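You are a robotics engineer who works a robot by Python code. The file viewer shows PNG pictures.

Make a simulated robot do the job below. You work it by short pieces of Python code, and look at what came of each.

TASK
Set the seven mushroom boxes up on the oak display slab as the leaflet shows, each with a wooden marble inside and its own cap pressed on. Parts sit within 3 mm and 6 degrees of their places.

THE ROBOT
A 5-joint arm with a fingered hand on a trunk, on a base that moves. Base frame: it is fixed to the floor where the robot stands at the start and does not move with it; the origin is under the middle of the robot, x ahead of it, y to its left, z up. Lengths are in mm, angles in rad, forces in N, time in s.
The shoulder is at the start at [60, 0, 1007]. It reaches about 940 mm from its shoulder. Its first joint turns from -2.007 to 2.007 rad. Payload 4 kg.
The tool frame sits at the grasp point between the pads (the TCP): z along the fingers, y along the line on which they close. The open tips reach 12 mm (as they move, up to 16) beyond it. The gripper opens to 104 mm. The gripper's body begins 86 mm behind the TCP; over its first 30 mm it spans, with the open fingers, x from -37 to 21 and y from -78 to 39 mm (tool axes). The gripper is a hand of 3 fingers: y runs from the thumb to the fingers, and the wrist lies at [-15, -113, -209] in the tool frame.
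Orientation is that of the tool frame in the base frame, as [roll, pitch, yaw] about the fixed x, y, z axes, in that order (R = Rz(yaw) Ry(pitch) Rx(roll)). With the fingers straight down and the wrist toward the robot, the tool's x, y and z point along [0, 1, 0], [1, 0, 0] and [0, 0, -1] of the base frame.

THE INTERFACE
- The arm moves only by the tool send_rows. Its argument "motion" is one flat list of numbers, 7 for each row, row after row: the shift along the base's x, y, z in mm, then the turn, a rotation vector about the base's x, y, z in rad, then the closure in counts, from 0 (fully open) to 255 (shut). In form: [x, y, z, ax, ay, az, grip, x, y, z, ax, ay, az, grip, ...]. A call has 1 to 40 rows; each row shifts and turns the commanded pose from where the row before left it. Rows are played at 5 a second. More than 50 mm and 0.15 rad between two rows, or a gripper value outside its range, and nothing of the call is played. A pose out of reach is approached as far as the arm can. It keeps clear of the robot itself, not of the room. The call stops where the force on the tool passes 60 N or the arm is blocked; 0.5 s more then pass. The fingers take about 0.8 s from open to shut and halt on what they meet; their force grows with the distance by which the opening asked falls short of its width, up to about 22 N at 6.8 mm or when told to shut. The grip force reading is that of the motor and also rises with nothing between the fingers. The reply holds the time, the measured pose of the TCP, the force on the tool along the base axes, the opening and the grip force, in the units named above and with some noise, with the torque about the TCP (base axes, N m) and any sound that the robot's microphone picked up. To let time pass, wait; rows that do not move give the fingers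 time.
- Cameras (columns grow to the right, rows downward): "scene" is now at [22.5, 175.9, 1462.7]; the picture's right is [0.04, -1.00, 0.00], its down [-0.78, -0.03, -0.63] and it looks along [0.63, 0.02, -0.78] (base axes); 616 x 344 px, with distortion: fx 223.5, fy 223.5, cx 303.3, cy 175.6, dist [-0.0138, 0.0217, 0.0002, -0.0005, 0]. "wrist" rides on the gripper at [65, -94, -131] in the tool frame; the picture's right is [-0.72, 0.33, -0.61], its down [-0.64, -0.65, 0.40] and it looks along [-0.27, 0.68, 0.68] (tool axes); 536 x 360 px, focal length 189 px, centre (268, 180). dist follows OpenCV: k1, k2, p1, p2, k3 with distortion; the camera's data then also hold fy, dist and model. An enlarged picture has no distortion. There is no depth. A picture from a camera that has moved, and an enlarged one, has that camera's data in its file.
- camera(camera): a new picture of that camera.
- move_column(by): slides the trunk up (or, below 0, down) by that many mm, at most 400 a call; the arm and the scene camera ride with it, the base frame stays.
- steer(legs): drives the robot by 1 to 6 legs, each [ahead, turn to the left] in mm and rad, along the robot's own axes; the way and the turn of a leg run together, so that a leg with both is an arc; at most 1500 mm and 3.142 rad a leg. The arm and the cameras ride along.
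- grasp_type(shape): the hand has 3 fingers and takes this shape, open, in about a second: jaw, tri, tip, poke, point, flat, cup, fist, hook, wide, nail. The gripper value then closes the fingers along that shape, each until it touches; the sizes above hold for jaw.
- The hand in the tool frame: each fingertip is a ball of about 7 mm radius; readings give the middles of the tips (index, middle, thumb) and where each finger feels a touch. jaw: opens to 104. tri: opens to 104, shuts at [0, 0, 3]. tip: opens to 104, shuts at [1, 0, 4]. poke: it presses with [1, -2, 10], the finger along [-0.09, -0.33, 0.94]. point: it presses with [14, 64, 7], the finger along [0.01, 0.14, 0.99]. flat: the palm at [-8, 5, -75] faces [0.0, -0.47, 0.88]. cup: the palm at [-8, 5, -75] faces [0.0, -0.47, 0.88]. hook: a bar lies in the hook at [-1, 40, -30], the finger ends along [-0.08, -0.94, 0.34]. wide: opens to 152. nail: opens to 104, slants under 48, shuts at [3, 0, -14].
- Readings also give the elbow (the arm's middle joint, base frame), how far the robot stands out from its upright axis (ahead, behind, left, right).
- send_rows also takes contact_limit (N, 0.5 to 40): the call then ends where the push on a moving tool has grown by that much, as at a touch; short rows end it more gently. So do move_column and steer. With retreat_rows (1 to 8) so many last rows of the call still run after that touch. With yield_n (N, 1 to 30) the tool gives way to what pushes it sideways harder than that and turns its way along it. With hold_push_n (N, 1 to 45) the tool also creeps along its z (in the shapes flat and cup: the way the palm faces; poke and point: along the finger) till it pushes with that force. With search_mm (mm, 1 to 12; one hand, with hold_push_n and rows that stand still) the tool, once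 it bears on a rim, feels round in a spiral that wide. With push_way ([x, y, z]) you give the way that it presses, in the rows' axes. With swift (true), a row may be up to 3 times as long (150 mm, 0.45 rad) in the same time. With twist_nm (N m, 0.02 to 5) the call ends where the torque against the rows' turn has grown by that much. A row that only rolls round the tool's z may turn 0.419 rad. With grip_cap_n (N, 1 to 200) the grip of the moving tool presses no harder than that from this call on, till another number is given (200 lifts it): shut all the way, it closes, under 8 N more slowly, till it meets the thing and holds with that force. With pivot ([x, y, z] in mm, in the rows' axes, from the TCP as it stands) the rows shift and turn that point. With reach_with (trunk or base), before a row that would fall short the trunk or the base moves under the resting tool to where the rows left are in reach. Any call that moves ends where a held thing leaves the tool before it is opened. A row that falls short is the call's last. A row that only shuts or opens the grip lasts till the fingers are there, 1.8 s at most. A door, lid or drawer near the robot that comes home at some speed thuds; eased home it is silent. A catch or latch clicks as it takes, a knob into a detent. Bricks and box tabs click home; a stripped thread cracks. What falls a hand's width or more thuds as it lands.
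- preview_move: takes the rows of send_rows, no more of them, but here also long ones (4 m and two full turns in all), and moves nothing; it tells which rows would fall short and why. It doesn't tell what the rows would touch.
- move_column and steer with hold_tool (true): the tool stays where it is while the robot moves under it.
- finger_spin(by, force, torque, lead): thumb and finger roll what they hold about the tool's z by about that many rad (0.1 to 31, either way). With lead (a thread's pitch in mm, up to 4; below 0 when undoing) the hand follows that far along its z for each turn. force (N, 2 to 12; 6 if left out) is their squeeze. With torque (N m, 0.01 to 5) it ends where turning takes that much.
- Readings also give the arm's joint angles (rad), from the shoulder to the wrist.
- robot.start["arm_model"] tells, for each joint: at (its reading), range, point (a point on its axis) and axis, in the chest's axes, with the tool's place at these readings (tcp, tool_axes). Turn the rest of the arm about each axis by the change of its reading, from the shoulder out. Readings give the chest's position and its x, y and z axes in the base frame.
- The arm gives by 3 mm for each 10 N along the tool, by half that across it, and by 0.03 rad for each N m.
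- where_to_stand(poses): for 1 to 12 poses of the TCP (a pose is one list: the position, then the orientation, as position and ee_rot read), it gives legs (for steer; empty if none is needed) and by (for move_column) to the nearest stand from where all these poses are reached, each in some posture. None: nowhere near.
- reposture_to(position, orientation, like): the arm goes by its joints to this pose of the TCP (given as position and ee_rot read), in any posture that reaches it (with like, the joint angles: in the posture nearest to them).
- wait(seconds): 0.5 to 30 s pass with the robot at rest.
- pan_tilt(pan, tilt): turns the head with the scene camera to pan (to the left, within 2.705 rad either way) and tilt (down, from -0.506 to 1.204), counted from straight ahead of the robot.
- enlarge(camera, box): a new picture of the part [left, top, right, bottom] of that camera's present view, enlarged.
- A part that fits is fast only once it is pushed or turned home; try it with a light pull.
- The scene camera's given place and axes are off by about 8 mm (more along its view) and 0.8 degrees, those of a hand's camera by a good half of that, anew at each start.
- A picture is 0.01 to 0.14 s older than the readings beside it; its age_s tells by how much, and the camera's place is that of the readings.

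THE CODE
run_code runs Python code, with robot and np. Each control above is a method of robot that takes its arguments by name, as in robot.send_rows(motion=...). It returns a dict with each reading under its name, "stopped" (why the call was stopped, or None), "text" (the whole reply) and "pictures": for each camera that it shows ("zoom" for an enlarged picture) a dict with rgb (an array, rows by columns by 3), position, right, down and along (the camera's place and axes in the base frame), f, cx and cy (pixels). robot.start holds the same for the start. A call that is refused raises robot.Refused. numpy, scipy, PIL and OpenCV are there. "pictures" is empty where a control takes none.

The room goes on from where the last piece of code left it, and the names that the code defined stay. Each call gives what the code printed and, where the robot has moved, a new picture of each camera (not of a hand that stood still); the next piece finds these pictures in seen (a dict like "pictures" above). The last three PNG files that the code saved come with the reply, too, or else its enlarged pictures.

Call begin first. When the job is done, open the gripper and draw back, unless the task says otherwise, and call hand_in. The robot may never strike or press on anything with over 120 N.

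Request:
begin()

```text
The code runs in /workdir/runs/start0.
t: 0.0
position: [389.8, -200.1, 1019.0]
ee_rot: [3.141, -0.006, 0.975]
wrist_force: [0.0, -0.1, -1.3]
wrist_torque: [-0.04, -0.01, 0.0]
opening: 103.6
grip_force: 0.1
shape: jaw
fingertips: [[6.2, 58.0, 3.3], [-10.5, 60.3, 3.6], [0.0, -58.1, 2.1]]
joint angles: [0.588, -0.307, 0.0, 2.306, 0.0, 0.497, 0.01]
elbow: [6.7, 37.6, 1343.0]
trunk travel left (down, up): [-520.0, 470.0]
robot x, y, heading: [0.0, -0.8, -0.002]
stands out: [452.0, 286.0, 326.0, 326.0]
chest position: [-0.5, -0.1, 1007.2]
chest axes: [[1.0, 0.0, 0.0], [0.0, 1.0, -0.0001], [0.0, 0.0001, 1.0]]
head pan, tilt: [0.037, 0.892]
at 0 s; pictures: scene, wrist
```

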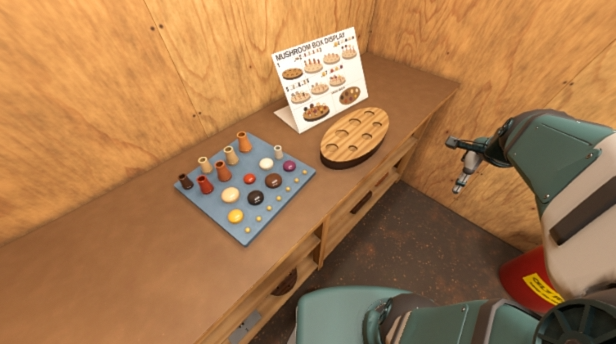

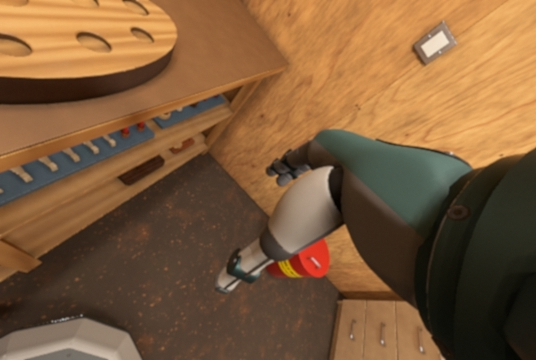

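```python
import json
from PIL import Image
def show(k,v):
    if k=='pictures':
        return {n:{a:(b if a!='rgb' else b.shape) for a,b in p.items()} for n,p in v.items()}
    return v
for k,v in robot.start.items():
    if k!='text': print(k, show(k,v))
r=robot.enlarge(camera='scene', box=[265,20,385,140]); print(r['text']); print(show('pictures',r['pictures']))
r=robot.enlarge(camera='scene', box=[165,120,325,250])
r=robot.enlarge(camera='scene', box=[305,95,405,180])
```

```text
stopped None
t 0.0
position [389.8, -200.1, 1019.0]
ee_rot [3.141, -0.006, 0.975]
wrist_force [0.0, -0.1, -1.3]
wrist_torque [-0.04, -0.01, 0.0]
opening 103.6
grip_force 0.1
shape jaw
fingertips [[6.2, 58.0, 3.3], [-10.5, 60.3, 3.6], [0.0, -58.1, 2.1]]
joint angles [0.588, -0.307, 0.0, 2.306, 0.0, 0.497, 0.01]
elbow [6.7, 37.6, 1343.0]
trunk travel left (down, up) [-520.0, 470.0]
robot x, y, heading [0.0, -0.8, -0.002]
stands out [452.0, 286.0, 326.0, 326.0]
chest position [-0.5, -0.1, 1007.2]
chest axes [[1.0, 0.0, 0.0], [0.0, 1.0, -0.0001], [0.0, 0.0001, 1.0]]
head pan, tilt [0.037, 0.892]
pictures {'scene': {'position': array([  22.5,  175.9, 1462.7]), 'right': array([ 3.610e-02, -9.993e-01,  1.000e-04]), 'down': array([-0.7775, -0.0281, -0.6282]), 'along': array([ 0.6278,  0.0226, -0.778 ]), 'f': 223.5, 'cx': 303.3, 'cy': 175.6, 'fy': 223.5, 'dist': array([-0.0138,  0.0217,  0.0002, -0.0005,  0.    ]), 'model': 'radial', 'age_s': 0.028, 'rgb': (344, 616, 3)}, 'wrist': {'position': array([ 347.5,  -94.8, 1149.9]), 'right': array([-0.1361, -0.7819,  0.6085]), 'down': array([-0.8979, -0.1623, -0.4093]), 'along': array([ 0.4187, -0.602 , -0.6799]), 'f': 189.1, 'cx': 268.0, 'cy': 180.0, 'age_s': 0.057, 'rgb': (360, 536, 3)}}
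arm_model {'at': [0.58818, -0.30718, 0.0, 2.30558, 0.0, 0.49742, 0.00977], 'range': [[-1.95477, 1.95477], [-0.31416, 2.70526], [0.0, 0.0], [0.03491, 2.56563], [0.0, 0.0], [-2.00713, 2.00713], [-3.00197, 3.00197]], 'point': [[60.0, -0.1, -99.9], [60.0, -0.1, 0.1], [34.4, 17.0, 97.1], [4.3, 37.1, 334.9], [103.1, -28.8, 321.8], [285.7, -150.5, 221.8], [320.7, -173.9, 165.9]], 'axis': [[0.0, 0.0001, -1.0], [0.5548, 0.832, 0.0], [0.0, 0.0, 0.0], [0.5548, 0.832, 0.0], [0.0, 0.0, 0.0], [0.5548, 0.832, 0.0], [0.5007, -0.3339, -0.7986]], 'slides': [False, False, False, False, False, False, False], 'tcp': [388.7, -200.7, 12.6], 'tool_axes': [[0.5613, 0.8276, 0.0059], [0.8276, -0.5613, 0.0], [0.0033, 0.0049, -1.0]]}
2.88 times; it has an f, cx and cy of its own
{'zoom': {'position': array([  22.5,  175.9, 1462.7]), 'right': array([ 3.610e-02, -9.993e-01,  1.000e-04]), 'down': array([-0.7775, -0.0281, -0.6282]), 'along': array([ 0.6278,  0.0226, -0.778 ]), 'f': 644.0, 'cx': 245.1, 'cy': 449.1, 'age_s': 0.028, 'rgb': (346, 616, 3)}}
at 0 s; pictures: 002_zoom.png, 003_zoom.png, 004_zoom.png
```

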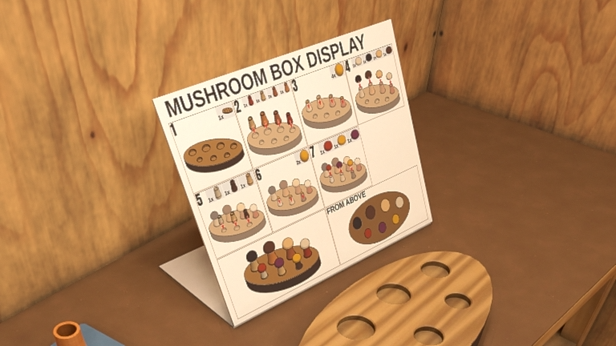

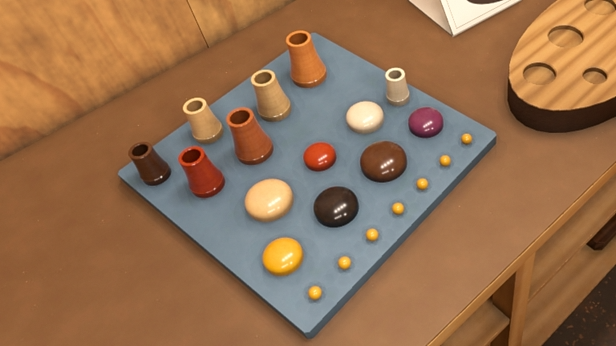

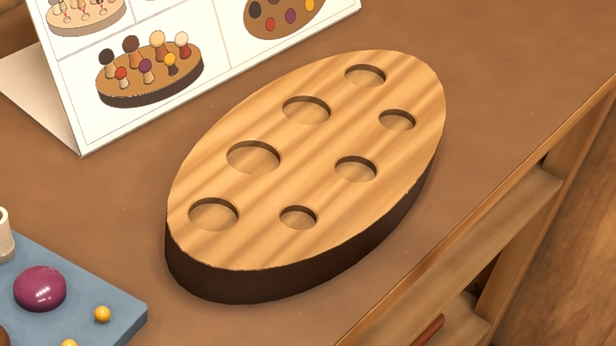

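```python
r=robot.enlarge(camera='scene', box=[272,42,334,88]); print(r['text'])
r=robot.enlarge(camera='scene', box=[310,30,368,76])
r=robot.enlarge(camera='scene', box=[283,70,375,135])
```

```text
7.51 times; it has an f, cx and cy of its own
at 0 s; pictures: 005_zoom.png, 006_zoom.png, 007_zoom.png
```

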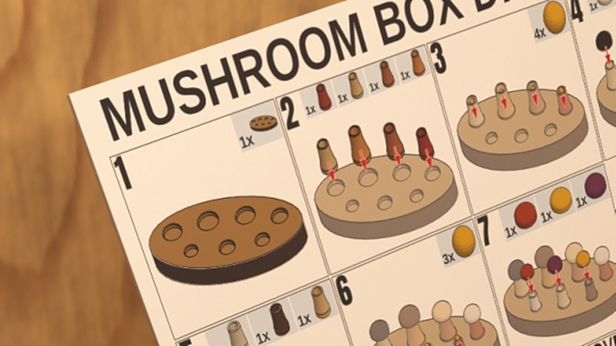

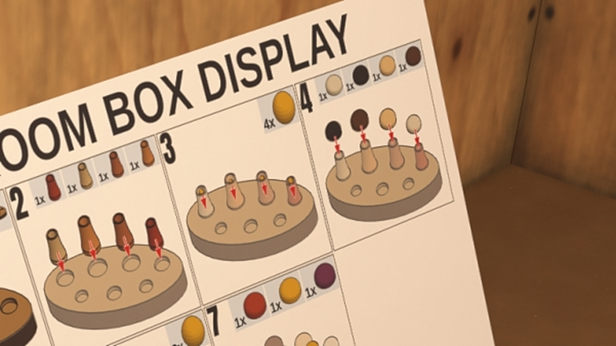

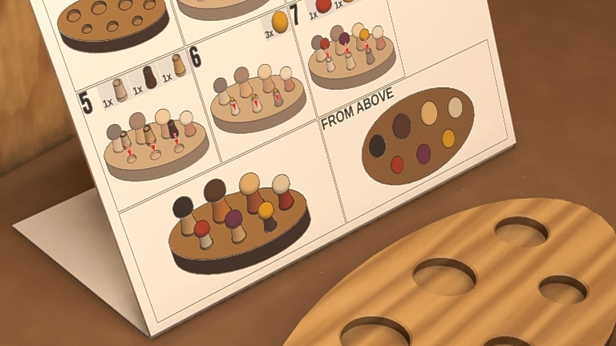

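```python
r=robot.enlarge(camera='scene', box=[286,76,326,108]); print(r['text'])
r=robot.enlarge(camera='scene', box=[296,96,340,128])
r=robot.enlarge(camera='scene', box=[320,64,366,108])
```

```text
10.78 times; it has an f, cx and cy of its own
at 0 s; pictures: 008_zoom.png, 009_zoom.png, 010_zoom.png
```

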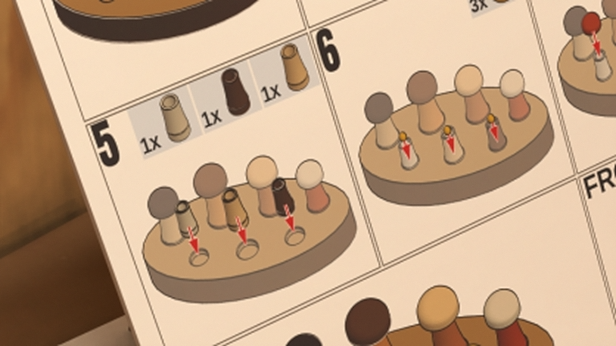

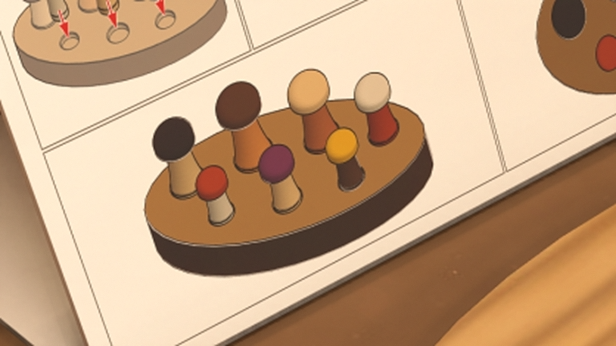

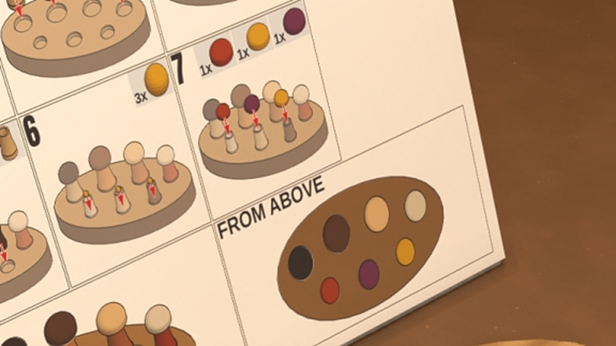

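```python
import cv2
from scipy.spatial.transform import Rotation as Rot
from scipy.optimize import least_squares
np.set_printoptions(precision=2,suppress=True,linewidth=150)
def camR(p): 
    M=np.array([p['right'],p['down'],p['along']]).T
    U,S,Vt=np.linalg.svd(M); return U@Vt
def ray(p,u,v):
    if 'dist' in p and p['dist'] is not None:
        K=np.array([[p['f'],0,p['cx']],[0,p.get('fy',p['f']),p['cy']],[0,0,1]])
        x,y=cv2.undistortPoints(np.array([[[u,v]]],float),K,np.array(p['dist']))[0,0]
    else: x,y=(u-p['cx'])/p['f'],(v-p['cy'])/p['f']
    d=camR(p)@np.array([x,y,1.]); return np.array(p['position'],float),d/np.linalg.norm(d)
def onz(p,u,v,z):
    o,d=ray(p,u,v); return o+d*(z-o[2])/d[2]
def proj(p,X):
    c=(np.atleast_2d(X)-p['position'])@camR(p)
    x=c[:,0]/c[:,2]; y=c[:,1]/c[:,2]
    if 'dist' in p and p['dist'] is not None:
        k1,k2,p1,p2,k3=p['dist']; r2=x*x+y*y; g=1+k1*r2+k2*r2**2+k3*r2**3
        x,y=x*g+2*p1*x*y+p2*(r2+2*x*x), y*g+p1*(r2+2*y*y)+2*p2*x*y
    return np.stack([p['f']*x+p['cx'],p.get('fy',p['f'])*y+p['cy']],1)
def tri(rays):
    A=np.zeros((3,3));b=np.zeros(3)
    for o,d in rays:
        M=np.eye(3)-np.outer(d,d);A+=M;b+=M@o
    X=np.linalg.solve(A,b); return X,[round(float(np.linalg.norm(np.cross(X-o,d))),1) for o,d in rays]
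S0=robot.start['pictures']['scene'];W0=robot.start['pictures']['wrist']
print(tri([ray(S0,460,84),ray(W0,288,66)]))
print(tri([ray(S0,378,124),ray(W0,141,35)]),tri([ray(S0,366,137),ray(W0,93,42)]),tri([ray(S0,378,124),ray(W0,93,42)]))
for z in (800,850,900):
    print(z,[onz(S0,u,v,z)[:2] for u,v in [(460,84),(200,340),(245,245),(316,172),(250,130),(174,184),(355,135),(298,133),(370,98)]])
import os; print(os.listdir('.'))
```

```text
(array([1285.15, -683.67,  785.72]), [6.4, 6.4])
(array([715.07, -82.03, 920.07]), [6.7, 6.7]) (array([659.  , -33.11, 907.91]), [2.5, 2.5]) (array([601.76, -46.61, 982.87]), [26.0, 26.0])
800 [array([1260.65, -673.95]), array([ 44.37, 423.19]), array([278.96, 362.99]), array([576.88, 146.78]), array([816.04, 448.08]), array([500.05, 672.25]), array([798.92, -27.59]), array([803.02, 227.91]), array([1099.78, -140.05])]
850 [array([1167.24, -609.83]), array([ 42.72, 404.53]), array([259.61, 348.87]), array([535.06, 148.98]), array([756.17, 427.55]), array([464.02, 634.8 ]), array([740.34, -12.24]), array([744.13, 223.99]), array([1018.5 , -116.21])]
900 [array([1073.82, -545.71]), array([ 41.07, 385.87]), array([240.26, 334.76]), array([493.23, 151.18]), array([696.3 , 407.01]), array([427.99, 597.35]), array([681.76,   3.12]), array([685.24, 220.06]), array([937.22, -92.37])]
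['now.json', '.link', '.new', '.mark', '.shown', 'printed.txt', 'pics']
at 0 s; pictures: none, as the robot has not moved
```

```python
import pickle,time
R0=np.array([[0,1,0],[1,0,0],[0,0,-1.]]).T
AX=np.array([0.6018,0,-0.7986]); WR=np.array([-15.03,-113.4,-209.3])
ST={'r':robot.start,'grip':0}
def note(r):
    if 'position' in r and 'ee_rot' in r: ST['r']=r
    return r
def pose(r=None):
    r=r or ST['r']; return np.array(r['position'],float),Rot.from_euler('xyz',r['ee_rot']).as_matrix()
def shoulder():
    r=ST['r']; return np.array(r['chest position'])+60*np.array(r['chest axes'][0])
SH=np.array([60.,-0.5,1007])
def Rfor(P,pitch=0,roll=0):
    L=Rot.from_rotvec([0,pitch,0]).as_matrix()@Rot.from_rotvec(AX*roll).as_matrix()@R0
    w=L@WR; d=np.array(P[:2])-SH[:2]
    psi=np.arctan2(d[1],d[0])+np.arcsin(w[1]/np.linalg.norm(d))
    return Rot.from_rotvec([0,0,psi]).as_matrix()@L
CM={'P':pose()[0],'R':pose()[1],'pitch':0.,'roll':0.0098}
def plan(P,pitch=None,roll=None,grip=None,step=40,n=None,start=None):
    c=start or CM
    pitch=c['pitch'] if pitch is None else pitch; roll=c['roll'] if roll is None else roll
    g=ST['grip'] if grip is None else grip
    P=np.array(P,float); R1=Rfor(P,pitch,roll)
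    ang=np.linalg.norm(Rot.from_matrix(R1@c['R'].T).as_rotvec())
    n=n or max(1,int(np.ceil(max(np.linalg.norm(P-c['P'])/step,ang/0.1))))
    rows=[];Pp,Rp=c['P'],c['R']
    for i in range(1,n+1):
        s=i/n;Pi=c['P']+(P-c['P'])*s
        Ri=Rfor(Pi,c['pitch']+(pitch-c['pitch'])*s,c['roll']+(roll-c['roll'])*s)
        rows.append(list(Pi-Pp)+list(Rot.from_matrix(Ri@Rp.T).as_rotvec())+[g]);Pp,Rp=Pi,Ri
    return rows,{'P':P,'R':R1,'pitch':pitch,'roll':roll}
def flat(rows): return [float(x) for r in rows for x in r]
def brief(r):
    return f"t={r['t']} P={r['position']} rot={r['ee_rot']} F={r['wrist_force']} open={r['opening']} gf={r['grip_force']} stop={r['stopped']}"
def go(P,pitch=None,roll=None,grip=None,step=40,n=None,hold=0,v=True,**kw):
    rows,c=plan(P,pitch,roll,grip,step,n)
    rows+= [[0]*6+[rows[-1][6]]]*hold
    r=note(robot.send_rows(motion=flat(rows),**kw)); CM.update(c); ST['grip']=rows[-1][6]
    if r['stopped']: CM['P'],CM['R']=pose(r)
    if v: print(brief(r),' err',pose(r)[0]-c['P'],Rot.from_matrix(pose(r)[1]@c['R'].T).as_rotvec()*1000)
    return r
rows,c=plan([380,200,1050],0,0)
print(robot.preview_move(motion=flat(rows))['text'])
r=go([380,200,1050],0,0); print(r['text'])
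```

```text
would fall short: row 1, 2, 3, 4, 5, 6, 7, 8, 9, 10, 11, 12 (row 1: joint 2 at its end (1 is at the shoulder); short by 30.0 mm and 0.07 rad; the last pose is in reach with the trunk moved by 50.0 mm; with reach_with the robot looks for a place from which the rows are in reach)
fingertips at the last pose, as now bent (base frame): [[426.0, 233.0, 1048.0], [436.0, 219.0, 1047.0], [328.0, 170.0, 1049.0]]
t=0.6 P=[388.7, -195.9, 1019.5] rot=[3.141, -0.005, 0.983] F=[-0.6, 0.1, 0.2] open=103.6 gf=0.0 stop=None  err [   8.7 -395.9  -30.5] [    5.24    -0.8  -1107.71]
t: 0.6
position: [388.7, -195.9, 1019.5]
ee_rot: [3.141, -0.005, 0.983]
wrist_force: [-0.6, 0.1, 0.2]
wrist_torque: [0.0, 0.03, 0.03]
opening: 103.6
grip_force: 0.0
shape: jaw
fingertips: [[6.2, 58.0, 3.3], [-10.5, 60.3, 3.6], [0.0, -58.1, 2.1]]
joint angles: [0.579, -0.311, 0.0, 2.309, 0.0, 0.497, 0.009]
elbow: [5.3, 35.5, 1341.7]
out of reach, approached as far as the arm can: row 1 (row 1: joint 2 at its end (1 is at the shoulder); short by 29.0 mm and 0.07 rad)
joints allow a turn about the tool's z of: [0.0, 0.0]
trunk travel left (down, up): [-520.0, 470.0]
robot x, y, heading: [0.0, -0.8, -0.002]
stands out: [452.0, 286.0, 326.0, 326.0]
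chest position: [-0.6, -0.1, 1007.2]
chest axes: [[1.0, 0.0, 0.0001], [0.0, 1.0, -0.0001], [-0.0001, 0.0001, 1.0]]
head pan, tilt: [0.037, 0.892]
at 1 s; pictures: scene, wrist
```

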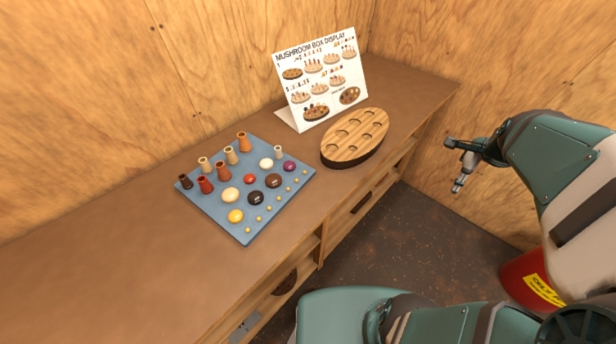

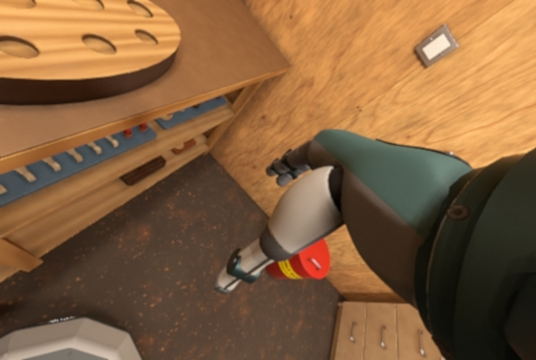

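```python
def plan(P,pitch=None,roll=None,grip=None,step=40,n=None,start=None):
    c=start or CM
    pitch=c['pitch'] if pitch is None else pitch; roll=c['roll'] if roll is None else roll
    g=ST['grip'] if grip is None else grip
    P=np.array(P,float); R1=Rfor(P,pitch,roll)
    ang=np.linalg.norm(Rot.from_matrix(R1@c['R'].T).as_rotvec())
    def pol(X): d=X[:2]-SH[:2]; return np.array([np.linalg.norm(d),np.arctan2(d[1],d[0]),X[2]])
    a,b=pol(c['P']),pol(P)
    L=np.linalg.norm([b[0]-a[0],(b[1]-a[1])*max(a[0],b[0]),b[2]-a[2]])
    n=n or max(1,int(np.ceil(max(L/step,ang/0.1))))
    rows=[];Pp,Rp=c['P'],c['R']
    for i in range(1,n+1):
        s=i/n;q=a+(b-a)*s;Pi=np.array([SH[0]+q[0]*np.cos(q[1]),SH[1]+q[0]*np.sin(q[1]),q[2]])
        Ri=Rfor(Pi,c['pitch']+(pitch-c['pitch'])*s,c['roll']+(roll-c['roll'])*s)
        rows.append(list(Pi-Pp)+list(Rot.from_matrix(Ri@Rp.T).as_rotvec())+[g]);Pp,Rp=Pi,Ri
    return rows,{'P':P,'R':R1,'pitch':pitch,'roll':roll}
def sync():
    CM['P'],CM['R']=pose()
sync()
rows,c=plan([440,230,1030],0,0)
t=robot.preview_move(motion=flat(rows))['text'];print(t)
if 'short' not in t or 'no row' in t:
    r=go([440,230,1030],0,0); print(r['text'])
```

```text
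every row is in reach
fingertips at the last pose, as now bent (base frame): [[488.0, 263.0, 1026.0], [497.0, 249.0, 1025.0], [389.0, 201.0, 1027.0]]
t=3.8 P=[436.2, 231.6, 1027.7] rot=[-3.136, -0.005, 2.079] F=[-0.5, -0.9, 0.0] open=103.6 gf=0.1 stop=None  err [-3.8  1.6 -2.3] [ 1.63  7.32 -3.2 ]
t: 3.8
position: [436.2, 231.6, 1027.7]
ee_rot: [-3.136, -0.005, 2.079]
wrist_force: [-0.5, -0.9, 0.0]
wrist_torque: [-0.01, -0.01, 0.02]
opening: 103.6
grip_force: 0.1
shape: jaw
fingertips: [[6.2, 58.0, 3.3], [-10.5, 60.3, 3.6], [0.0, -58.1, 2.1]]
joint angles: [-0.515, -0.14, 0.0, 2.129, 0.0, 0.511, 0.007]
elbow: [52.4, -6.2, 1347.4]
joints allow a turn about the tool's z of: [0.0, 0.0]
trunk travel left (down, up): [-520.0, 470.0]
robot x, y, heading: [0.0, -0.8, -0.002]
stands out: [513.0, 286.0, 326.0, 326.0]
chest position: [-0.4, -0.0, 1007.2]
chest axes: [[1.0, 0.0, -0.0001], [0.0, 1.0, -0.0003], [0.0001, 0.0003, 1.0]]
head pan, tilt: [0.037, 0.892]
at 4 s; pictures: scene, wrist
```

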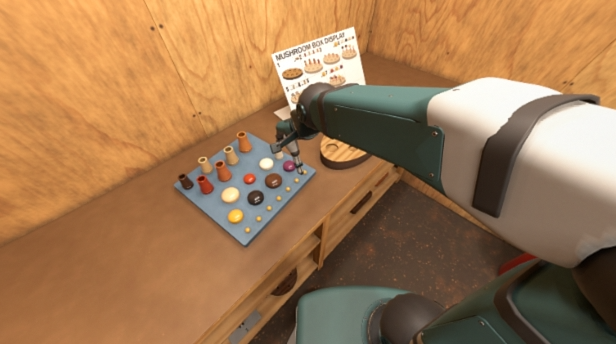

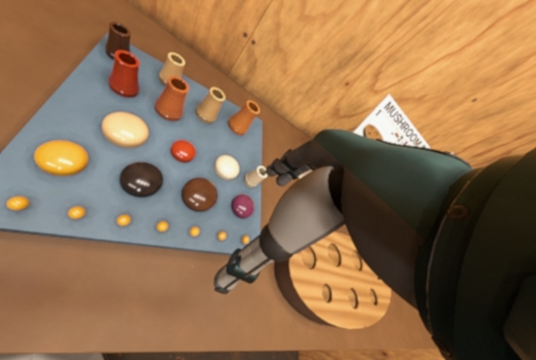

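```python
for i in range(4):
    r=note(robot.wait(seconds=0.5)); print(r['position'],r['ee_rot'],r['joint angles'],r['wrist_force'])
VW=[]
def grab(cam,box=None):
    r=robot.enlarge(camera=cam,box=box) if box is not None else robot.camera(camera=cam)
    p=r['pictures']['zoom' if box is not None else cam]; p=dict(p); p['cam']=cam; p['tcp']=pose(); p['box']=box; return p
a=grab('wrist',[80,10,280,145]); b=grab('wrist',[20,100,220,235]); c=grab('wrist',[150,130,330,300])
print({k:v for k,v in a.items() if k!='rgb'},a['rgb'].shape)
print(robot.camera(camera='wrist').keys())
```

```text
[436.2, 231.6, 1027.4] [-3.136, -0.007, 2.079] [-0.517, -0.14, 0.0, 2.131, 0.0, 0.51, 0.009] [-0.2, -0.3, 0.3]
[436.3, 231.6, 1027.4] [-3.136, -0.007, 2.079] [-0.517, -0.14, 0.0, 2.131, 0.0, 0.51, 0.009] [-0.7, -0.5, -0.3]
[436.3, 231.6, 1027.4] [-3.136, -0.007, 2.079] [-0.517, -0.14, 0.0, 2.131, 0.0, 0.51, 0.009] [0.0, -0.6, -1.3]
[436.3, 231.6, 1027.4] [-3.136, -0.007, 2.079] [-0.517, -0.14, 0.0, 2.131, 0.0, 0.51, 0.009] [0.3, 0.0, 0.1]
{'position': array([ 323.5,  242.1, 1158.9]), 'right': array([ 0.64, -0.47,  0.61]), 'down': array([-0.26, -0.88, -0.4 ]), 'along': array([ 0.72,  0.1 , -0.68]), 'f': 504.4, 'cx': 502.7, 'cy': 453.3, 'age_s': 0.055, 'cam': 'wrist', 'tcp': (array([ 436.3,  231.6, 1027.4]), array([[-0.49,  0.87, -0.01],
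       [ 0.87,  0.49,  0.  ],
       [ 0.01, -0.01, -1.  ]])), 'box': [80, 10, 280, 145]} (360, 536, 3)
dict_keys(['stopped', 'text', 'taken', 'pictures'])
at 6 s; pictures: scene, wrist, 021_zoom.png, 022_zoom.png, 023_zoom.png
```

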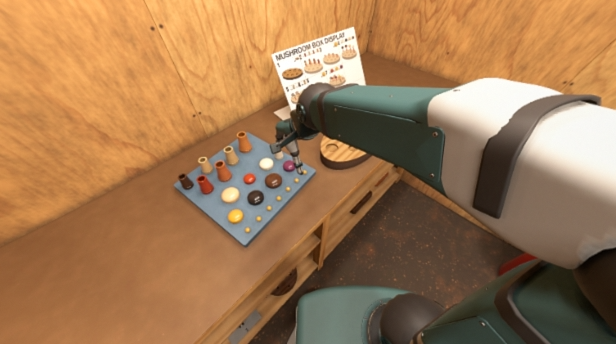

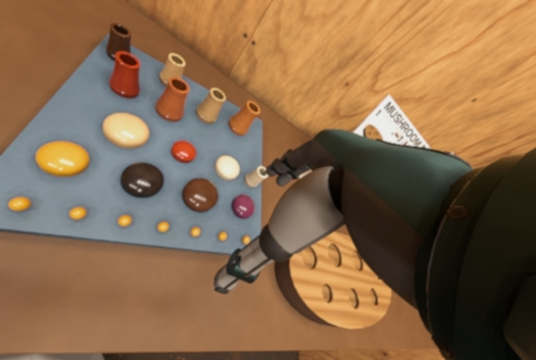

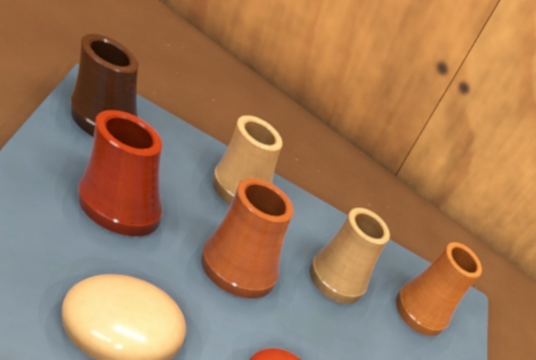

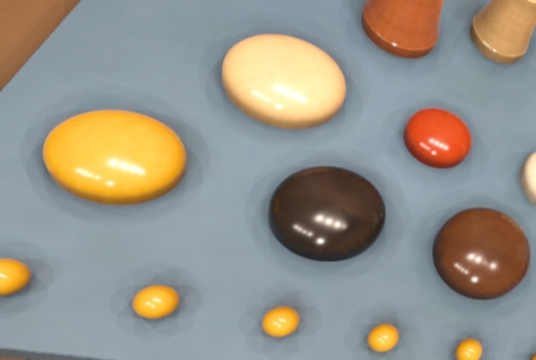

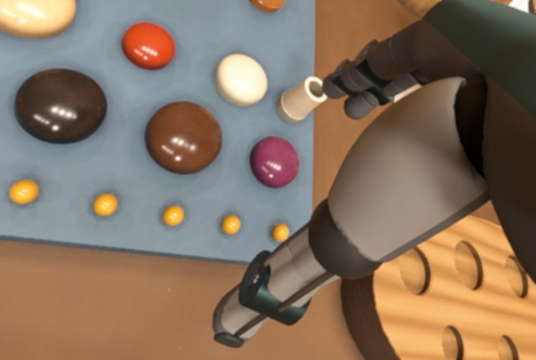

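```python
t0=time.time()
W1=grab('wrist'); Z=grab('scene',[165,120,325,250]); print(time.time()-t0)
Sz=dict(Z); 
# pixel positions from the first scene zoom (same view) and the wrist picture
pts={'m0':((315,293),(19,204)),'m1':((345,263),(77,213.5)),'m2':((372,235),(125,220.5)),'m3':((398,208),(163.5,227)),'m4':((422,184),(195.5,232)),'m5':((445,160),(223,236)),'m6':((467,139),(246,240)),
'cY':((283,256),(62,158)),'cT':((269,200),(126,129)),'cK':((336,206),(142,180)),'cR':((320,157),(183,151)),'cB':((383,161),(199.5,195)),'cW':((365,117),(228,167)),'cP':((426,123),(243,206)),
'sD':((139,150),(120,29)),'sR':((191,155),(127,58)),'sT':((194,105),(177,59)),'sC':((241,117),(179,84)),'sB':((263,78),(217,94)),'sO':((298,39),(253,106)),'sW':((395,73),(265,173))}
RG={}
for k,(a,b) in pts.items():
    X,e=tri([ray(Sz,*a),ray(W1,*b)]); RG[k]=X; print(k,X,e)
```

```text
1.093609094619751
m0 [294.48 348.15 877.12] [5.5, 5.5]
m1 [328.77 321.68 880.39] [5.8, 5.8]
m2 [364.48 297.12 879.82] [5.9, 5.9]
m3 [398.74 271.3  882.64] [6.1, 6.1]
m4 [436.39 246.94 876.65] [6.4, 6.4]
m5 [478.95 221.59 867.06] [6.9, 6.9]
m6 [529.06 193.84 846.99] [6.7, 6.7]
cY [333.61 388.27 884.55] [4.7, 4.7]
cT [401.96 417.26 891.38] [3.9, 3.9]
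cK [394.32 338.91 892.98] [4.3, 4.3]
cR [454.45 364.52 907.06] [3.5, 3.5]
cB [448.6  291.04 907.93] [5.1, 5.1]
cW [482.75 309.15 948.67] [3.2, 3.2]
cP [550.45 251.77 855.39] [7.0, 7.0]
sD [442.82 569.18 923.74] [1.5, 1.5]
sR [426.71 497.73 937.66] [1.3, 1.3]
sT [505.71 521.   933.41] [0.4, 0.4]
sC [472.1  448.69 952.46] [0.8, 0.8]
sB [534.05 438.55 951.78] [1.4, 1.4]
sO [590.78 406.07 964.  ] [2.9, 2.9]
sW [722.52 316.22 784.65] [3.6, 3.6]
at 6 s; pictures: 027_zoom.png
```

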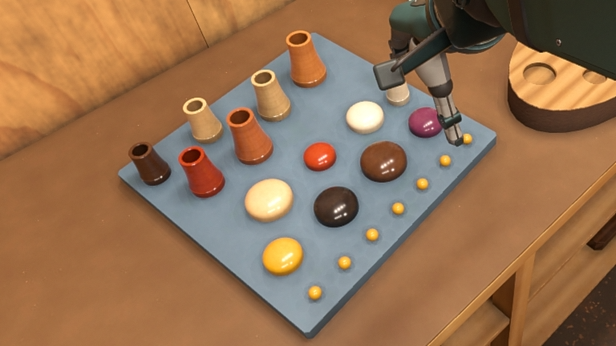

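```python
def rays(p,uv):
    uv=np.asarray(uv,float)
    if p.get('dist') is not None:
        K=np.array([[p['f'],0,p['cx']],[0,p.get('fy',p['f']),p['cy']],[0,0,1]])
        xy=cv2.undistortPoints(uv[:,None,:],K,np.array(p['dist']))[:,0]
    else: xy=(uv-[p['cx'],p['cy']])/p['f']
    d=np.c_[xy,np.ones(len(xy))]; return d/np.linalg.norm(d,axis=1)[:,None]   # camera frame
def fitcone(D):
    w=np.ones(len(D),bool)
    for it in range(6):
        a=np.linalg.lstsq(D[w],np.ones(w.sum()),rcond=None)[0]; n=np.linalg.norm(a); ax=a/n; ang=np.arccos(min(1,1/n))
        res=np.arccos(np.clip(D@ax,-1,1))-ang; s=max(1.48*np.median(abs(res[w])),1e-4); w=abs(res)<2.5*s
    return ax,ang,float(np.sqrt(np.mean(res**2))/ang)
def marbles(p,guess):
    im=p['rgb'].astype(np.float32); im=cv2.GaussianBlur(im,(0,0),1.0)
    s=(im[...,0]-im[...,2])/(im[...,0]+im[...,2]+1)
    m=(s>0.15).astype(np.uint8)
    cs,_=cv2.findContours(m,cv2.RETR_EXTERNAL,cv2.CHAIN_APPROX_NONE)
    out={}
    H,W=m.shape
    for c in cs:
        c=c[:,0,:]
        if len(c)<30 or c[:,0].min()<1 or c[:,1].min()<1 or c[:,0].max()>W-2 or c[:,1].max()>H-2: continue
        ax,ang,q=fitcone(rays(p,c))
        if q>0.04: continue
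        d=camR(p)@ax
        for k,X in guess.items():
            v=X-p['position']; dist=np.linalg.norm(v)
            if np.linalg.norm(np.cross(v,d))<13 and 4<dist*np.sin(ang)<9: out[k]=(ax,ang,q)
    return out
MG={f'm{i}':onz(Sz,*pts[f'm{i}'][0],880)+np.array([0,0,0]) for i in range(7)}
for i in range(7):
    print(MG[f'm{i}'],onz(W1,*pts[f'm{i}'][1],880))
MG={f'm{i}':onz(W1,*pts[f'm{i}'][1],880) for i in range(7)}
def zoomat(cam,full,X,w=90,h=None):
    u,v=proj(full,X)[0]; H,W=full['rgb'].shape[:2]; h=h or w*H/W
    l=int(round(np.clip(u-w/2,0,W-w)));t=int(round(np.clip(v-h/2,0,H-h)))
    return grab(cam,[l,t,int(l+w),int(t+round(h))])
OBS=[]
def observe(names=None):
    full=grab('wrist'); got={}
    for k,X in MG.items():
        if names and k not in names: continue
        if k in got: continue
        u,v=proj(full,X)[0]
        if (X-full['position'])@full['along']<30 or not(8<u<528 and 8<v<352): continue
        z=zoomat('wrist',full,X,107)
        for kk,val in marbles(z,MG).items():
            if kk not in got: got[kk]=val
    OBS.append({'pos':np.array(full['position']),'R':camR(full),'tcp':pose(),'m':got,'full':full,'q':ST['r']['joint angles']})
    print({k:(round(np.linalg.norm(MG[k]-full['position'])*np.sin(v[1]),2),round(v[2],3)) for k,v in got.items()})
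observe()
print(repr(W1['position']),W1['right'].tolist())
```

```text
[291.26 341.74 880.  ] [295.59 352.81 880.  ]
[327.33 315.83 880.  ] [329.56 327.86 880.  ]
[363.33 291.07 880.  ] [364.93 303.11 880.  ]
[400.44 265.6  880.  ] [399.22 277.73 880.  ]
[435.65 240.38 880.  ] [433.53 253.03 880.  ]
[473.06 214.79 880.  ] [468.55 228.36 880.  ]
[507.92 188.63 880.  ] [502.14 203.41 880.  ]
{'m1': (np.float64(6.68), 0.008), 'm0': (np.float64(6.65), 0.008), 'm3': (np.float64(6.71), 0.011), 'm2': (np.float64(6.69), 0.01), 'm5': (np.float64(6.67), 0.014), 'm4': (np.float64(6.69), 0.013)}
array([ 323.5,  242.1, 1158.9]) [0.6403, -0.4705, 0.6072]
at 6 s; pictures: 030_zoom.png, 031_zoom.png, 032_zoom.png
```

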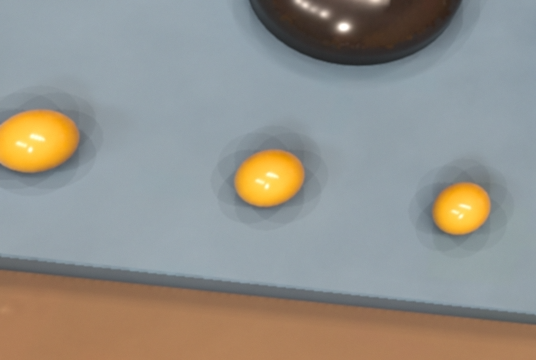

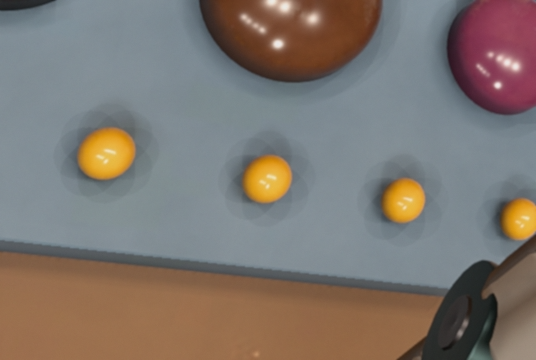

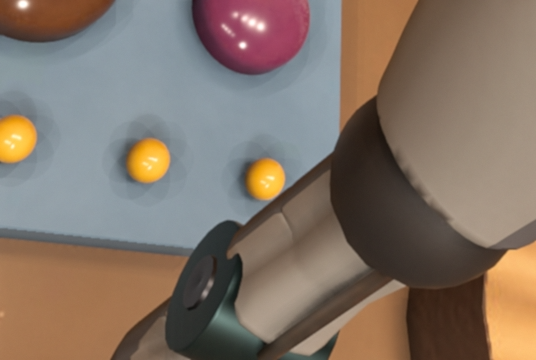

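```python
def PP(r,az,z): return np.array([SH[0]+r*np.cos(az),SH[1]+r*np.sin(az),z])
def reach(P,pitch,roll):
    rows,c=plan(P,pitch,roll); t=robot.preview_move(motion=flat(rows))['text']; return t.startswith('every row'),t
for (rr,az,z,pi_,ro) in [(440,0.40,990,0,0),(430,0.6,975,0,0),(430,0.8,990,0,0),(430,0.95,1000,0,0),(480,0.7,1010,0.3,0),(480,0.5,1010,0.3,0.6),(480,0.75,1010,0.2,-0.6)]:
    P=PP(rr,az,z); ok,t=reach(P,pi_,ro)
    if not ok: print('skip',t); continue
    go(P,pi_,ro,hold=2); note(robot.wait(seconds=0.5)); observe()
```

```text
t=6.9 P=[464.2, 173.7, 988.3] rot=[3.139, -0.001, 1.939] F=[0.9, -0.4, 0.6] open=103.6 gf=0.1 stop=None  err [-1.07  2.86 -1.7 ] [ 1.86 -2.06  2.37]
{'m2': (np.float64(6.65), 0.009), 'm3': (np.float64(6.67), 0.012), 'm5': (np.float64(6.65), 0.012), 'm4': (np.float64(6.66), 0.011), 'm6': (np.float64(6.64), 0.012)}
t=8.8 P=[413.8, 242.8, 974.7] rot=[3.141, 0.002, 2.139] F=[0.0, 0.9, 0.0] open=103.6 gf=0.0 stop=None  err [-1.09  0.5  -0.3 ] [-1.37 -1.57  3.16]
{'m0': (np.float64(6.62), 0.008), 'm1': (np.float64(6.63), 0.009), 'm3': (np.float64(6.67), 0.012), 'm2': (np.float64(6.66), 0.01), 'm5': (np.float64(6.62), 0.013), 'm4': (np.float64(6.66), 0.013)}
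t=10.6 P=[359.5, 307.3, 988.1] rot=[-3.134, -0.003, 2.331] F=[0.3, 0.2, 0.6] open=103.6 gf=0.1 stop=None  err [-0.08 -0.66 -1.9 ] [-3.08  7.56 -4.82]
{'m1': (np.float64(6.68), 0.01), 'm0': (np.float64(6.69), 0.009), 'm2': (np.float64(6.69), 0.012), 'm5': (np.float64(6.63), 0.015), 'm6': (np.float64(6.62), 0.017)}
t=12.3 P=[311.2, 348.2, 997.5] rot=[-3.139, 0.003, 2.484] F=[-0.8, 0.4, 0.1] open=103.6 gf=0.1 stop=None  err [ 1.08 -1.07 -2.5 ] [-3.88 -0.79 -1.84]
{'m1': (np.float64(6.76), 0.012), 'm0': (np.float64(6.77), 0.013), 'm4': (np.float64(6.68), 0.015), 'm3': (np.float64(6.71), 0.014), 'm6': (np.float64(6.64), 0.018), 'm5': (np.float64(6.66), 0.015)}
t=14.2 P=[425.6, 309.7, 1009.7] rot=[-2.839, -0.002, 2.236] F=[0.1, 0.7, 0.6] open=103.8 gf=0.1 stop=None  err [-1.52  0.98 -0.3 ] [-0.03  3.27 -3.48]
{'m1': (np.float64(6.69), 0.01), 'm0': (np.float64(6.69), 0.011), 'm3': (np.float64(6.74), 0.013), 'm2': (np.float64(6.7), 0.01), 'm6': (np.float64(6.67), 0.014)}
t=17.0 P=[480.0, 230.1, 1009.2] rot=[-2.783, -0.191, 1.428] F=[0.5, 0.6, -0.7] open=103.8 gf=0.0 stop=None  err [-1.24  0.48 -0.8 ] [-1.29  1.99 -3.04]
{'m0': (np.float64(6.74), 0.01), 'm1': (np.float64(6.74), 0.01), 'm2': (np.float64(6.74), 0.01), 'm3': (np.float64(6.79), 0.014), 'm4': (np.float64(6.74), 0.014), 'm5': (np.float64(6.76), 0.012), 'm6': (np.float64(6.76), 0.014)}
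t=21.2 P=[411.2, 325.2, 1009.0] rot=[-2.867, 0.247, 2.892] F=[0.3, -0.2, -0.3] open=103.8 gf=0.1 stop=None  err [-0.01 -1.49 -1.  ] [-4.48  0.03  1.31]
{'m0': (np.float64(6.67), 0.008), 'm1': (np.float64(6.68), 0.009), 'm3': (np.float64(6.69), 0.01), 'm2': (np.float64(6.68), 0.01), 'm5': (np.float64(6.64), 0.012), 'm4': (np.float64(6.69), 0.011), 'm6': (np.float64(6.61), 0.015)}
at 22 s; pictures: scene, wrist, 087_zoom.png, 088_zoom.png, 089_zoom.png
```

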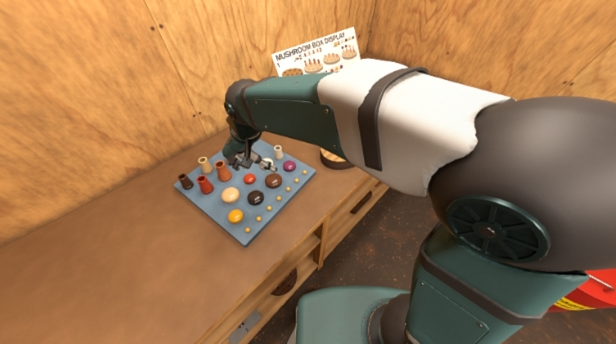

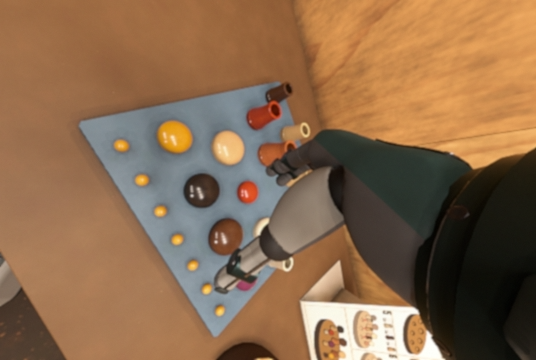

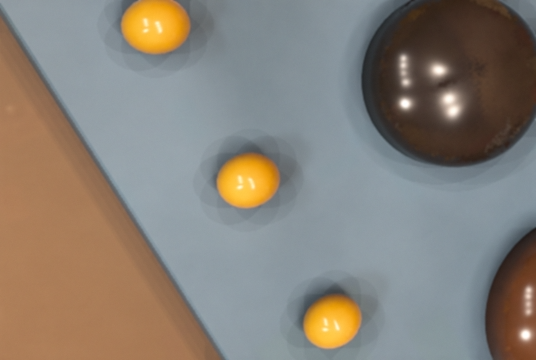

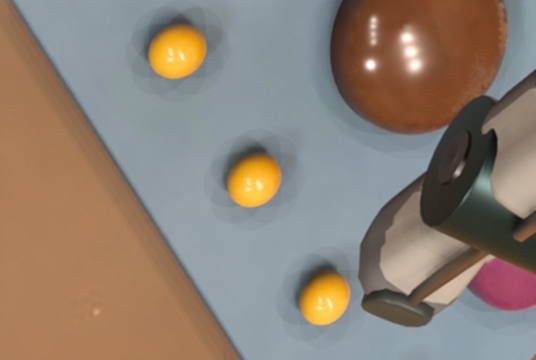

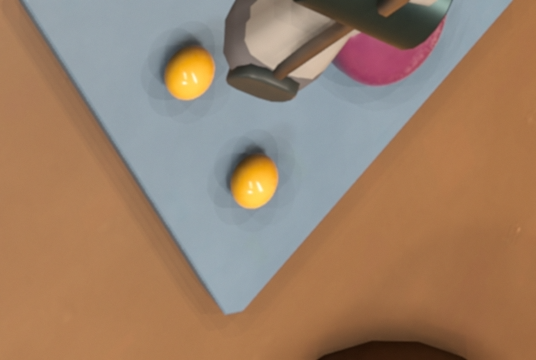

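```python
for (rr,az,z,pi_,ro) in [(450,0.75,1020,0.35,-1.0),(520,0.6,1020,0.55,0),(450,0.55,1020,0.35,1.0),(470,0.55,1010,-0.1,0.3)]:
    P=PP(rr,az,z); ok,t=reach(P,pi_,ro)
    if not ok: print('skip',t); continue
    go(P,pi_,ro,hold=2); note(robot.wait(seconds=0.5)); observe()
def calib(OBS,fitf=False,pw=0):
    keys=sorted(MG)
    def res(x):
        dr,dt=x[:3],x[3:6]; X={k:x[8+3*i:11+3*i] for i,k in enumerate(keys)}; out=[]
        for o in OBS:
            Rc=o['R']@Rot.from_rotvec(dr).as_matrix(); pc=o['pos']+o['R']@dt
            for k,(ax,ang,q) in o['m'].items():
                a=ax.copy(); a[2]*=(1+x[7]*fitf); a/=np.linalg.norm(a)
                v=Rc.T@(X[k]-pc); out+=list(np.cross(a,v)); out.append(2*(np.linalg.norm(v)*np.sin(ang)-x[6]))
        out+=list(dt/4*0.3)+list(dr/0.008*0.3)+[x[7]]
        return np.array(out)
    x0=np.r_[np.zeros(6),6.6,0,np.concatenate([MG[k] for k in keys])]
    s=least_squares(res,x0,loss='soft_l1',f_scale=0.5); return s,res
for ff in (True,False):
    s,res=calib(OBS,ff); e=res(s.x)
    print('dr mrad',s.x[:3]*1000,'dt',s.x[3:6],'rad',s.x[6],'df',s.x[7],'rms',np.sqrt(np.mean(e**2)),np.abs(e).max()); print(s.x[8:].reshape(-1,3))
    C=np.linalg.inv(s.jac.T@s.jac)*np.mean(e**2); print('sd',np.sqrt(np.diag(C))[:11]*np.r_[1000,1000,1000,np.ones(8)])
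i=0
for o in OBS:
    n=len(o['m'])*4; print(np.sqrt(np.mean(e[i:i+n]**2)).round(2),end=' '); i+=n
```

```text
t=23.2 P=[388.5, 304.2, 1018.2] rot=[-2.656, 0.244, -2.931] F=[-0.8, -0.4, -0.2] open=103.8 gf=0.1 stop=None  err [-0.76 -2.04 -1.8 ] [-3.63  3.12  2.9 ]
{'m1': (np.float64(6.79), 0.012), 'm0': (np.float64(6.79), 0.011), 'm3': (np.float64(6.79), 0.012), 'm2': (np.float64(6.77), 0.012), 'm5': (np.float64(6.67), 0.013), 'm4': (np.float64(6.73), 0.013), 'm6': (np.float64(6.63), 0.015)}
t=27.0 P=[489.9, 292.6, 1016.6] rot=[-2.59, 0.001, 2.143] F=[-0.2, 0.3, 0.3] open=103.8 gf=0.0 stop=None  err [ 0.73 -0.51 -3.4 ] [-1.7   0.8   1.11]
{'m1': (np.float64(6.69), 0.018), 'm0': (np.float64(6.7), 0.015), 'm3': (np.float64(6.72), 0.018), 'm2': (np.float64(6.7), 0.013), 'm5': (np.float64(6.68), 0.014), 'm4': (np.float64(6.66), 0.012)}
t=30.7 P=[444.4, 235.6, 1018.9] rot=[-2.657, -0.246, 1.058] F=[-0.3, -0.6, 0.3] open=103.8 gf=0.1 stop=None  err [ 0.76  0.89 -1.1 ] [-0.62  2.57  1.62]
{'m0': (np.float64(6.77), 0.01), 'm1': (np.float64(6.79), 0.011), 'm2': (np.float64(6.79), 0.013), 'm3': (np.float64(6.87), 0.014), 'm4': (np.float64(6.86), 0.015), 'm5': (np.float64(6.83), 0.014)}
t=33.4 P=[460.6, 244.8, 1009.5] rot=[3.066, -0.196, 1.846] F=[-0.2, 0.0, 0.2] open=103.8 gf=0.0 stop=None  err [-0.09 -0.36 -0.5 ] [-6.11 -0.01  1.79]
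{'m1': (np.float64(6.69), 0.007), 'm2': (np.float64(6.71), 0.008), 'm3': (np.float64(6.74), 0.009), 'm4': (np.float64(6.72), 0.01)}
dr mrad [6.4  3.72 1.81] dt [ 4.96  6.06 -2.93] rad 6.927548787670837 df -0.00017532247507262685 rms 0.3620718890699853 1.4943964495922089
[[296.76 350.41 872.65]
 [332.46 324.62 873.4 ]
 [368.14 298.83 873.2 ]
 [403.73 273.04 873.8 ]
 [439.37 247.35 873.98]
 [475.07 221.62 873.89]
 [509.87 196.4  874.87]]
sd [2.54 2.37 1.38 0.77 0.8  1.02 0.03 0.   0.28 0.27 0.81]
dr mrad [6.35 3.73 1.8 ] dt [ 4.95  6.05 -2.97] rad 6.9282828352064625 df -4.1748811898826834e-20 rms 0.36209084185222284 1.4977874292045996
[[296.76 350.41 872.65]
 [332.46 324.62 873.4 ]
 [368.14 298.83 873.19]
 [403.73 273.05 873.79]
 [439.37 247.35 873.97]
 [475.08 221.62 873.89]
 [509.88 196.4  874.87]]
sd [2.26 2.35 1.37 0.75 0.73 0.48 0.02 0.36 0.28 0.26 0.81]
0.41 0.55 0.2 0.25 0.24 0.48 0.33 0.15 0.26 0.51 0.35 0.5
at 34 s; pictures: scene, wrist, 122_zoom.png, 123_zoom.png, 124_zoom.png
```

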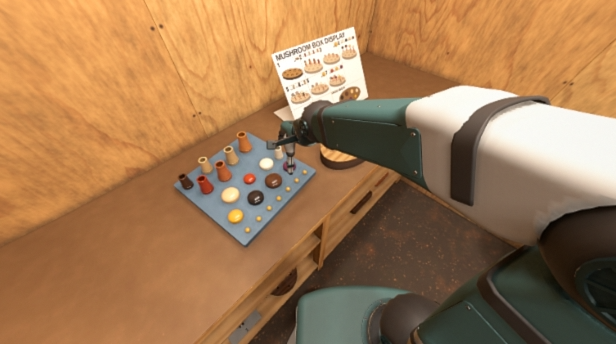

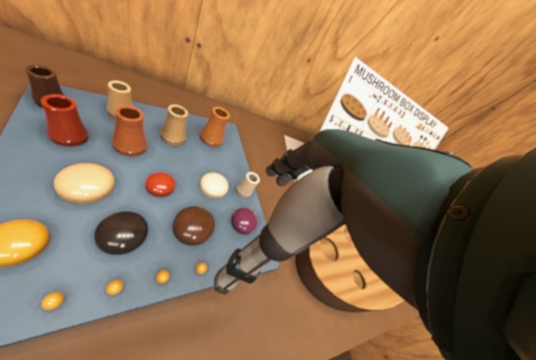

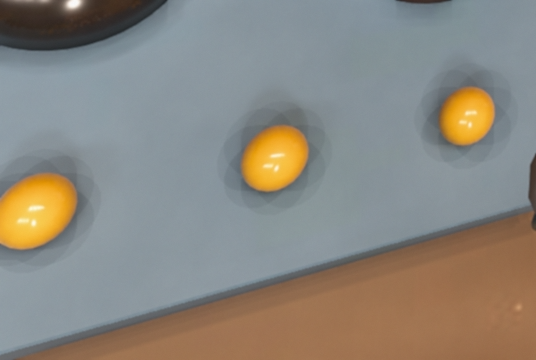

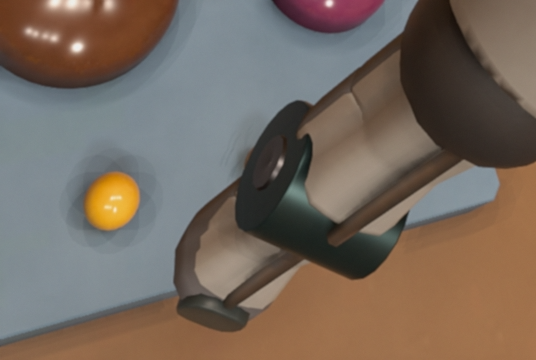

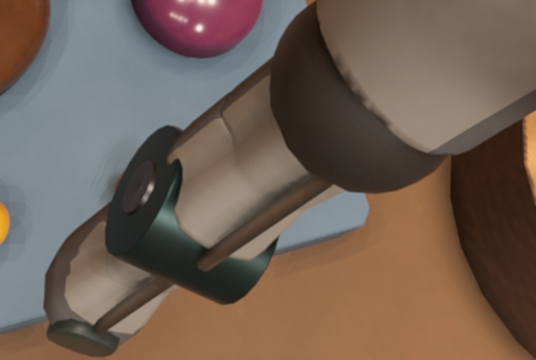

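```python
def calib2(OBS,sp=0.4,sr=0.001):
    keys=sorted(MG); n=len(OBS)
    def res(x):
        dr,dt=x[:3],x[3:6]; X={k:np.r_[x[9+2*i:11+2*i],x[7]] for i,k in enumerate(keys)}; out=[]
        for j,o in enumerate(OBS):
            e=x[23+6*j:29+6*j]; Re=Rot.from_rotvec(e[3:]).as_matrix(); T=o['tcp'][0]
            Rc=Re@o['R']@Rot.from_rotvec(dr).as_matrix(); pc=T+e[:3]+Re@(o['pos']+o['R']@dt-T)
            for k,(ax,ang,q) in o['m'].items():
                v=Rc.T@(X[k]-pc); out+=list(np.cross(ax,v)/0.1); out.append((np.linalg.norm(v)*np.sin(ang+x[8]/1000)-x[6])/0.04)
            out+=list(e[:3]/sp)+list(e[3:]/sr)
        out+=list(dt/4)+list(dr/0.008)+[(x[6]-7)/0.1]
        return np.array(out)
    x0=np.r_[np.zeros(6),7,874,0,np.concatenate([MG[k][:2] for k in keys]),np.zeros(6*n)]
    s=least_squares(res,x0,loss='soft_l1',f_scale=1.5); return s,res
for sp,sr in [(0.4,0.001),(0.1,0.002),(0.5,0.0003)]:
    s,res=calib2(OBS,sp,sr); e=res(s.x)
    print('dr',s.x[:3]*1000,'dt',s.x[3:6],'rad,z,b',s.x[6:9],'cost',s.cost,len(e)); print(s.x[9:23])
    C=np.linalg.inv(s.jac.T@s.jac); print('sd',np.sqrt(np.diag(C))[:11]*np.r_[1000,1000,1000,np.ones(8)])
    if sp==0.4: print(s.x[23:].reshape(-1,6)*[1,1,1,1000,1000,1000]); sK=s
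o=OBS[0]; P,R=o['tcp']; print('cam in tool',R.T@(o['pos']-P),R.T@(o['pos']+o['R']@sK.x[3:6]-P))
for o in OBS: P,R=o['tcp']; print(R.T@(o['pos']-P),(R.T@o['R'])[:,2]*1000)
```

```text
dr [-1.85 -3.62 -1.17] dt [ 7.31  3.3  -2.7 ] rad,z,b [  7.17 874.82   0.79] cost 59.67088595636871 359
[296.59 350.3  332.27 324.57 367.94 298.79 403.63 273.06 439.27 247.35 474.94 221.63 510.59 195.93]
sd [1.48 1.4  2.   0.57 0.48 0.94 0.06 0.86 0.18 0.48 0.49]
[[ 0.8   0.08  1.    0.12 -0.51 -0.05]
 [-0.97  0.26 -0.19  0.35  0.76 -0.45]
 [-0.31  0.24  0.52  0.12  0.07  0.87]
 [-0.4  -0.33  0.33 -0.26  0.17 -0.49]
 [-0.13  0.05 -0.46  0.57  0.87 -0.07]
 [ 0.79 -0.22 -0.04 -0.1  -0.33  0.19]
 [ 0.51 -0.33  0.23 -0.29 -0.38 -1.9 ]
 [-0.11  0.08 -0.14 -0.07 -0.16  0.51]
 [ 0.31  0.44 -1.09  0.18 -0.56  1.6 ]
 [-0.84 -0.37  0.46 -0.16  1.05  0.48]
 [ 0.09  0.79 -0.25  0.54  0.04 -0.09]
 [ 0.13 -0.55 -0.33 -0.36 -0.15 -0.45]]
dr [-1.43 -3.48 -1.8 ] dt [ 7.12  3.09 -2.68] rad,z,b [  7.18 874.56   0.78] cost 103.55451174447015 359
[296.54 350.58 332.26 324.86 367.96 299.1  403.72 273.37 439.42 247.65 475.11 221.95 510.83 196.23]
sd [1.54 1.62 1.76 0.38 0.42 0.55 0.05 0.48 0.18 0.31 0.29]
dr [-2.4  -1.4   0.06] dt [ 6.66  3.39 -2.54] rad,z,b [  7.16 874.61   0.77] cost 64.4802935099556 359
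[296.8  350.41 332.39 324.65 367.98 298.82 403.6  273.05 439.18 247.28 474.82 221.5  510.44 195.75]
sd [1.3  1.19 2.07 0.61 0.49 1.07 0.06 0.99 0.18 0.54 0.55]
cam in tool [  64.98  -94.17 -130.52] [  58.34  -95.77 -135.51]
[  64.98  -94.17 -130.52] [-268.23  684.22  678.16]
[  64.97  -91.61 -130.67] [-270.19  682.39  679.22]
[  65.37  -92.68 -131.59] [-269.39  683.85  678.07]
[  65.29  -92.77 -131.46] [-268.92  684.88  677.22]
[  65.3   -93.28 -132.26] [-268.14  684.27  678.14]
[  65.87  -94.27 -131.57] [-267.84  682.43  680.11]
[  65.78  -92.53 -131.43] [-267.47  682.48  680.2 ]
[  63.84  -93.78 -131.53] [-266.3   682.75  680.39]
[  64.63  -94.05 -131.81] [-269.58  684.14  677.7 ]
[  65.63  -93.29 -131.48] [-269.64  685.34  676.46]
[  64.39  -92.75 -131.89] [-268.83  683.84  678.3 ]
[  65.2   -92.53 -131.5 ] [-265.42  683.6   679.88]
at 34 s; pictures: none, as the robot has not moved
```

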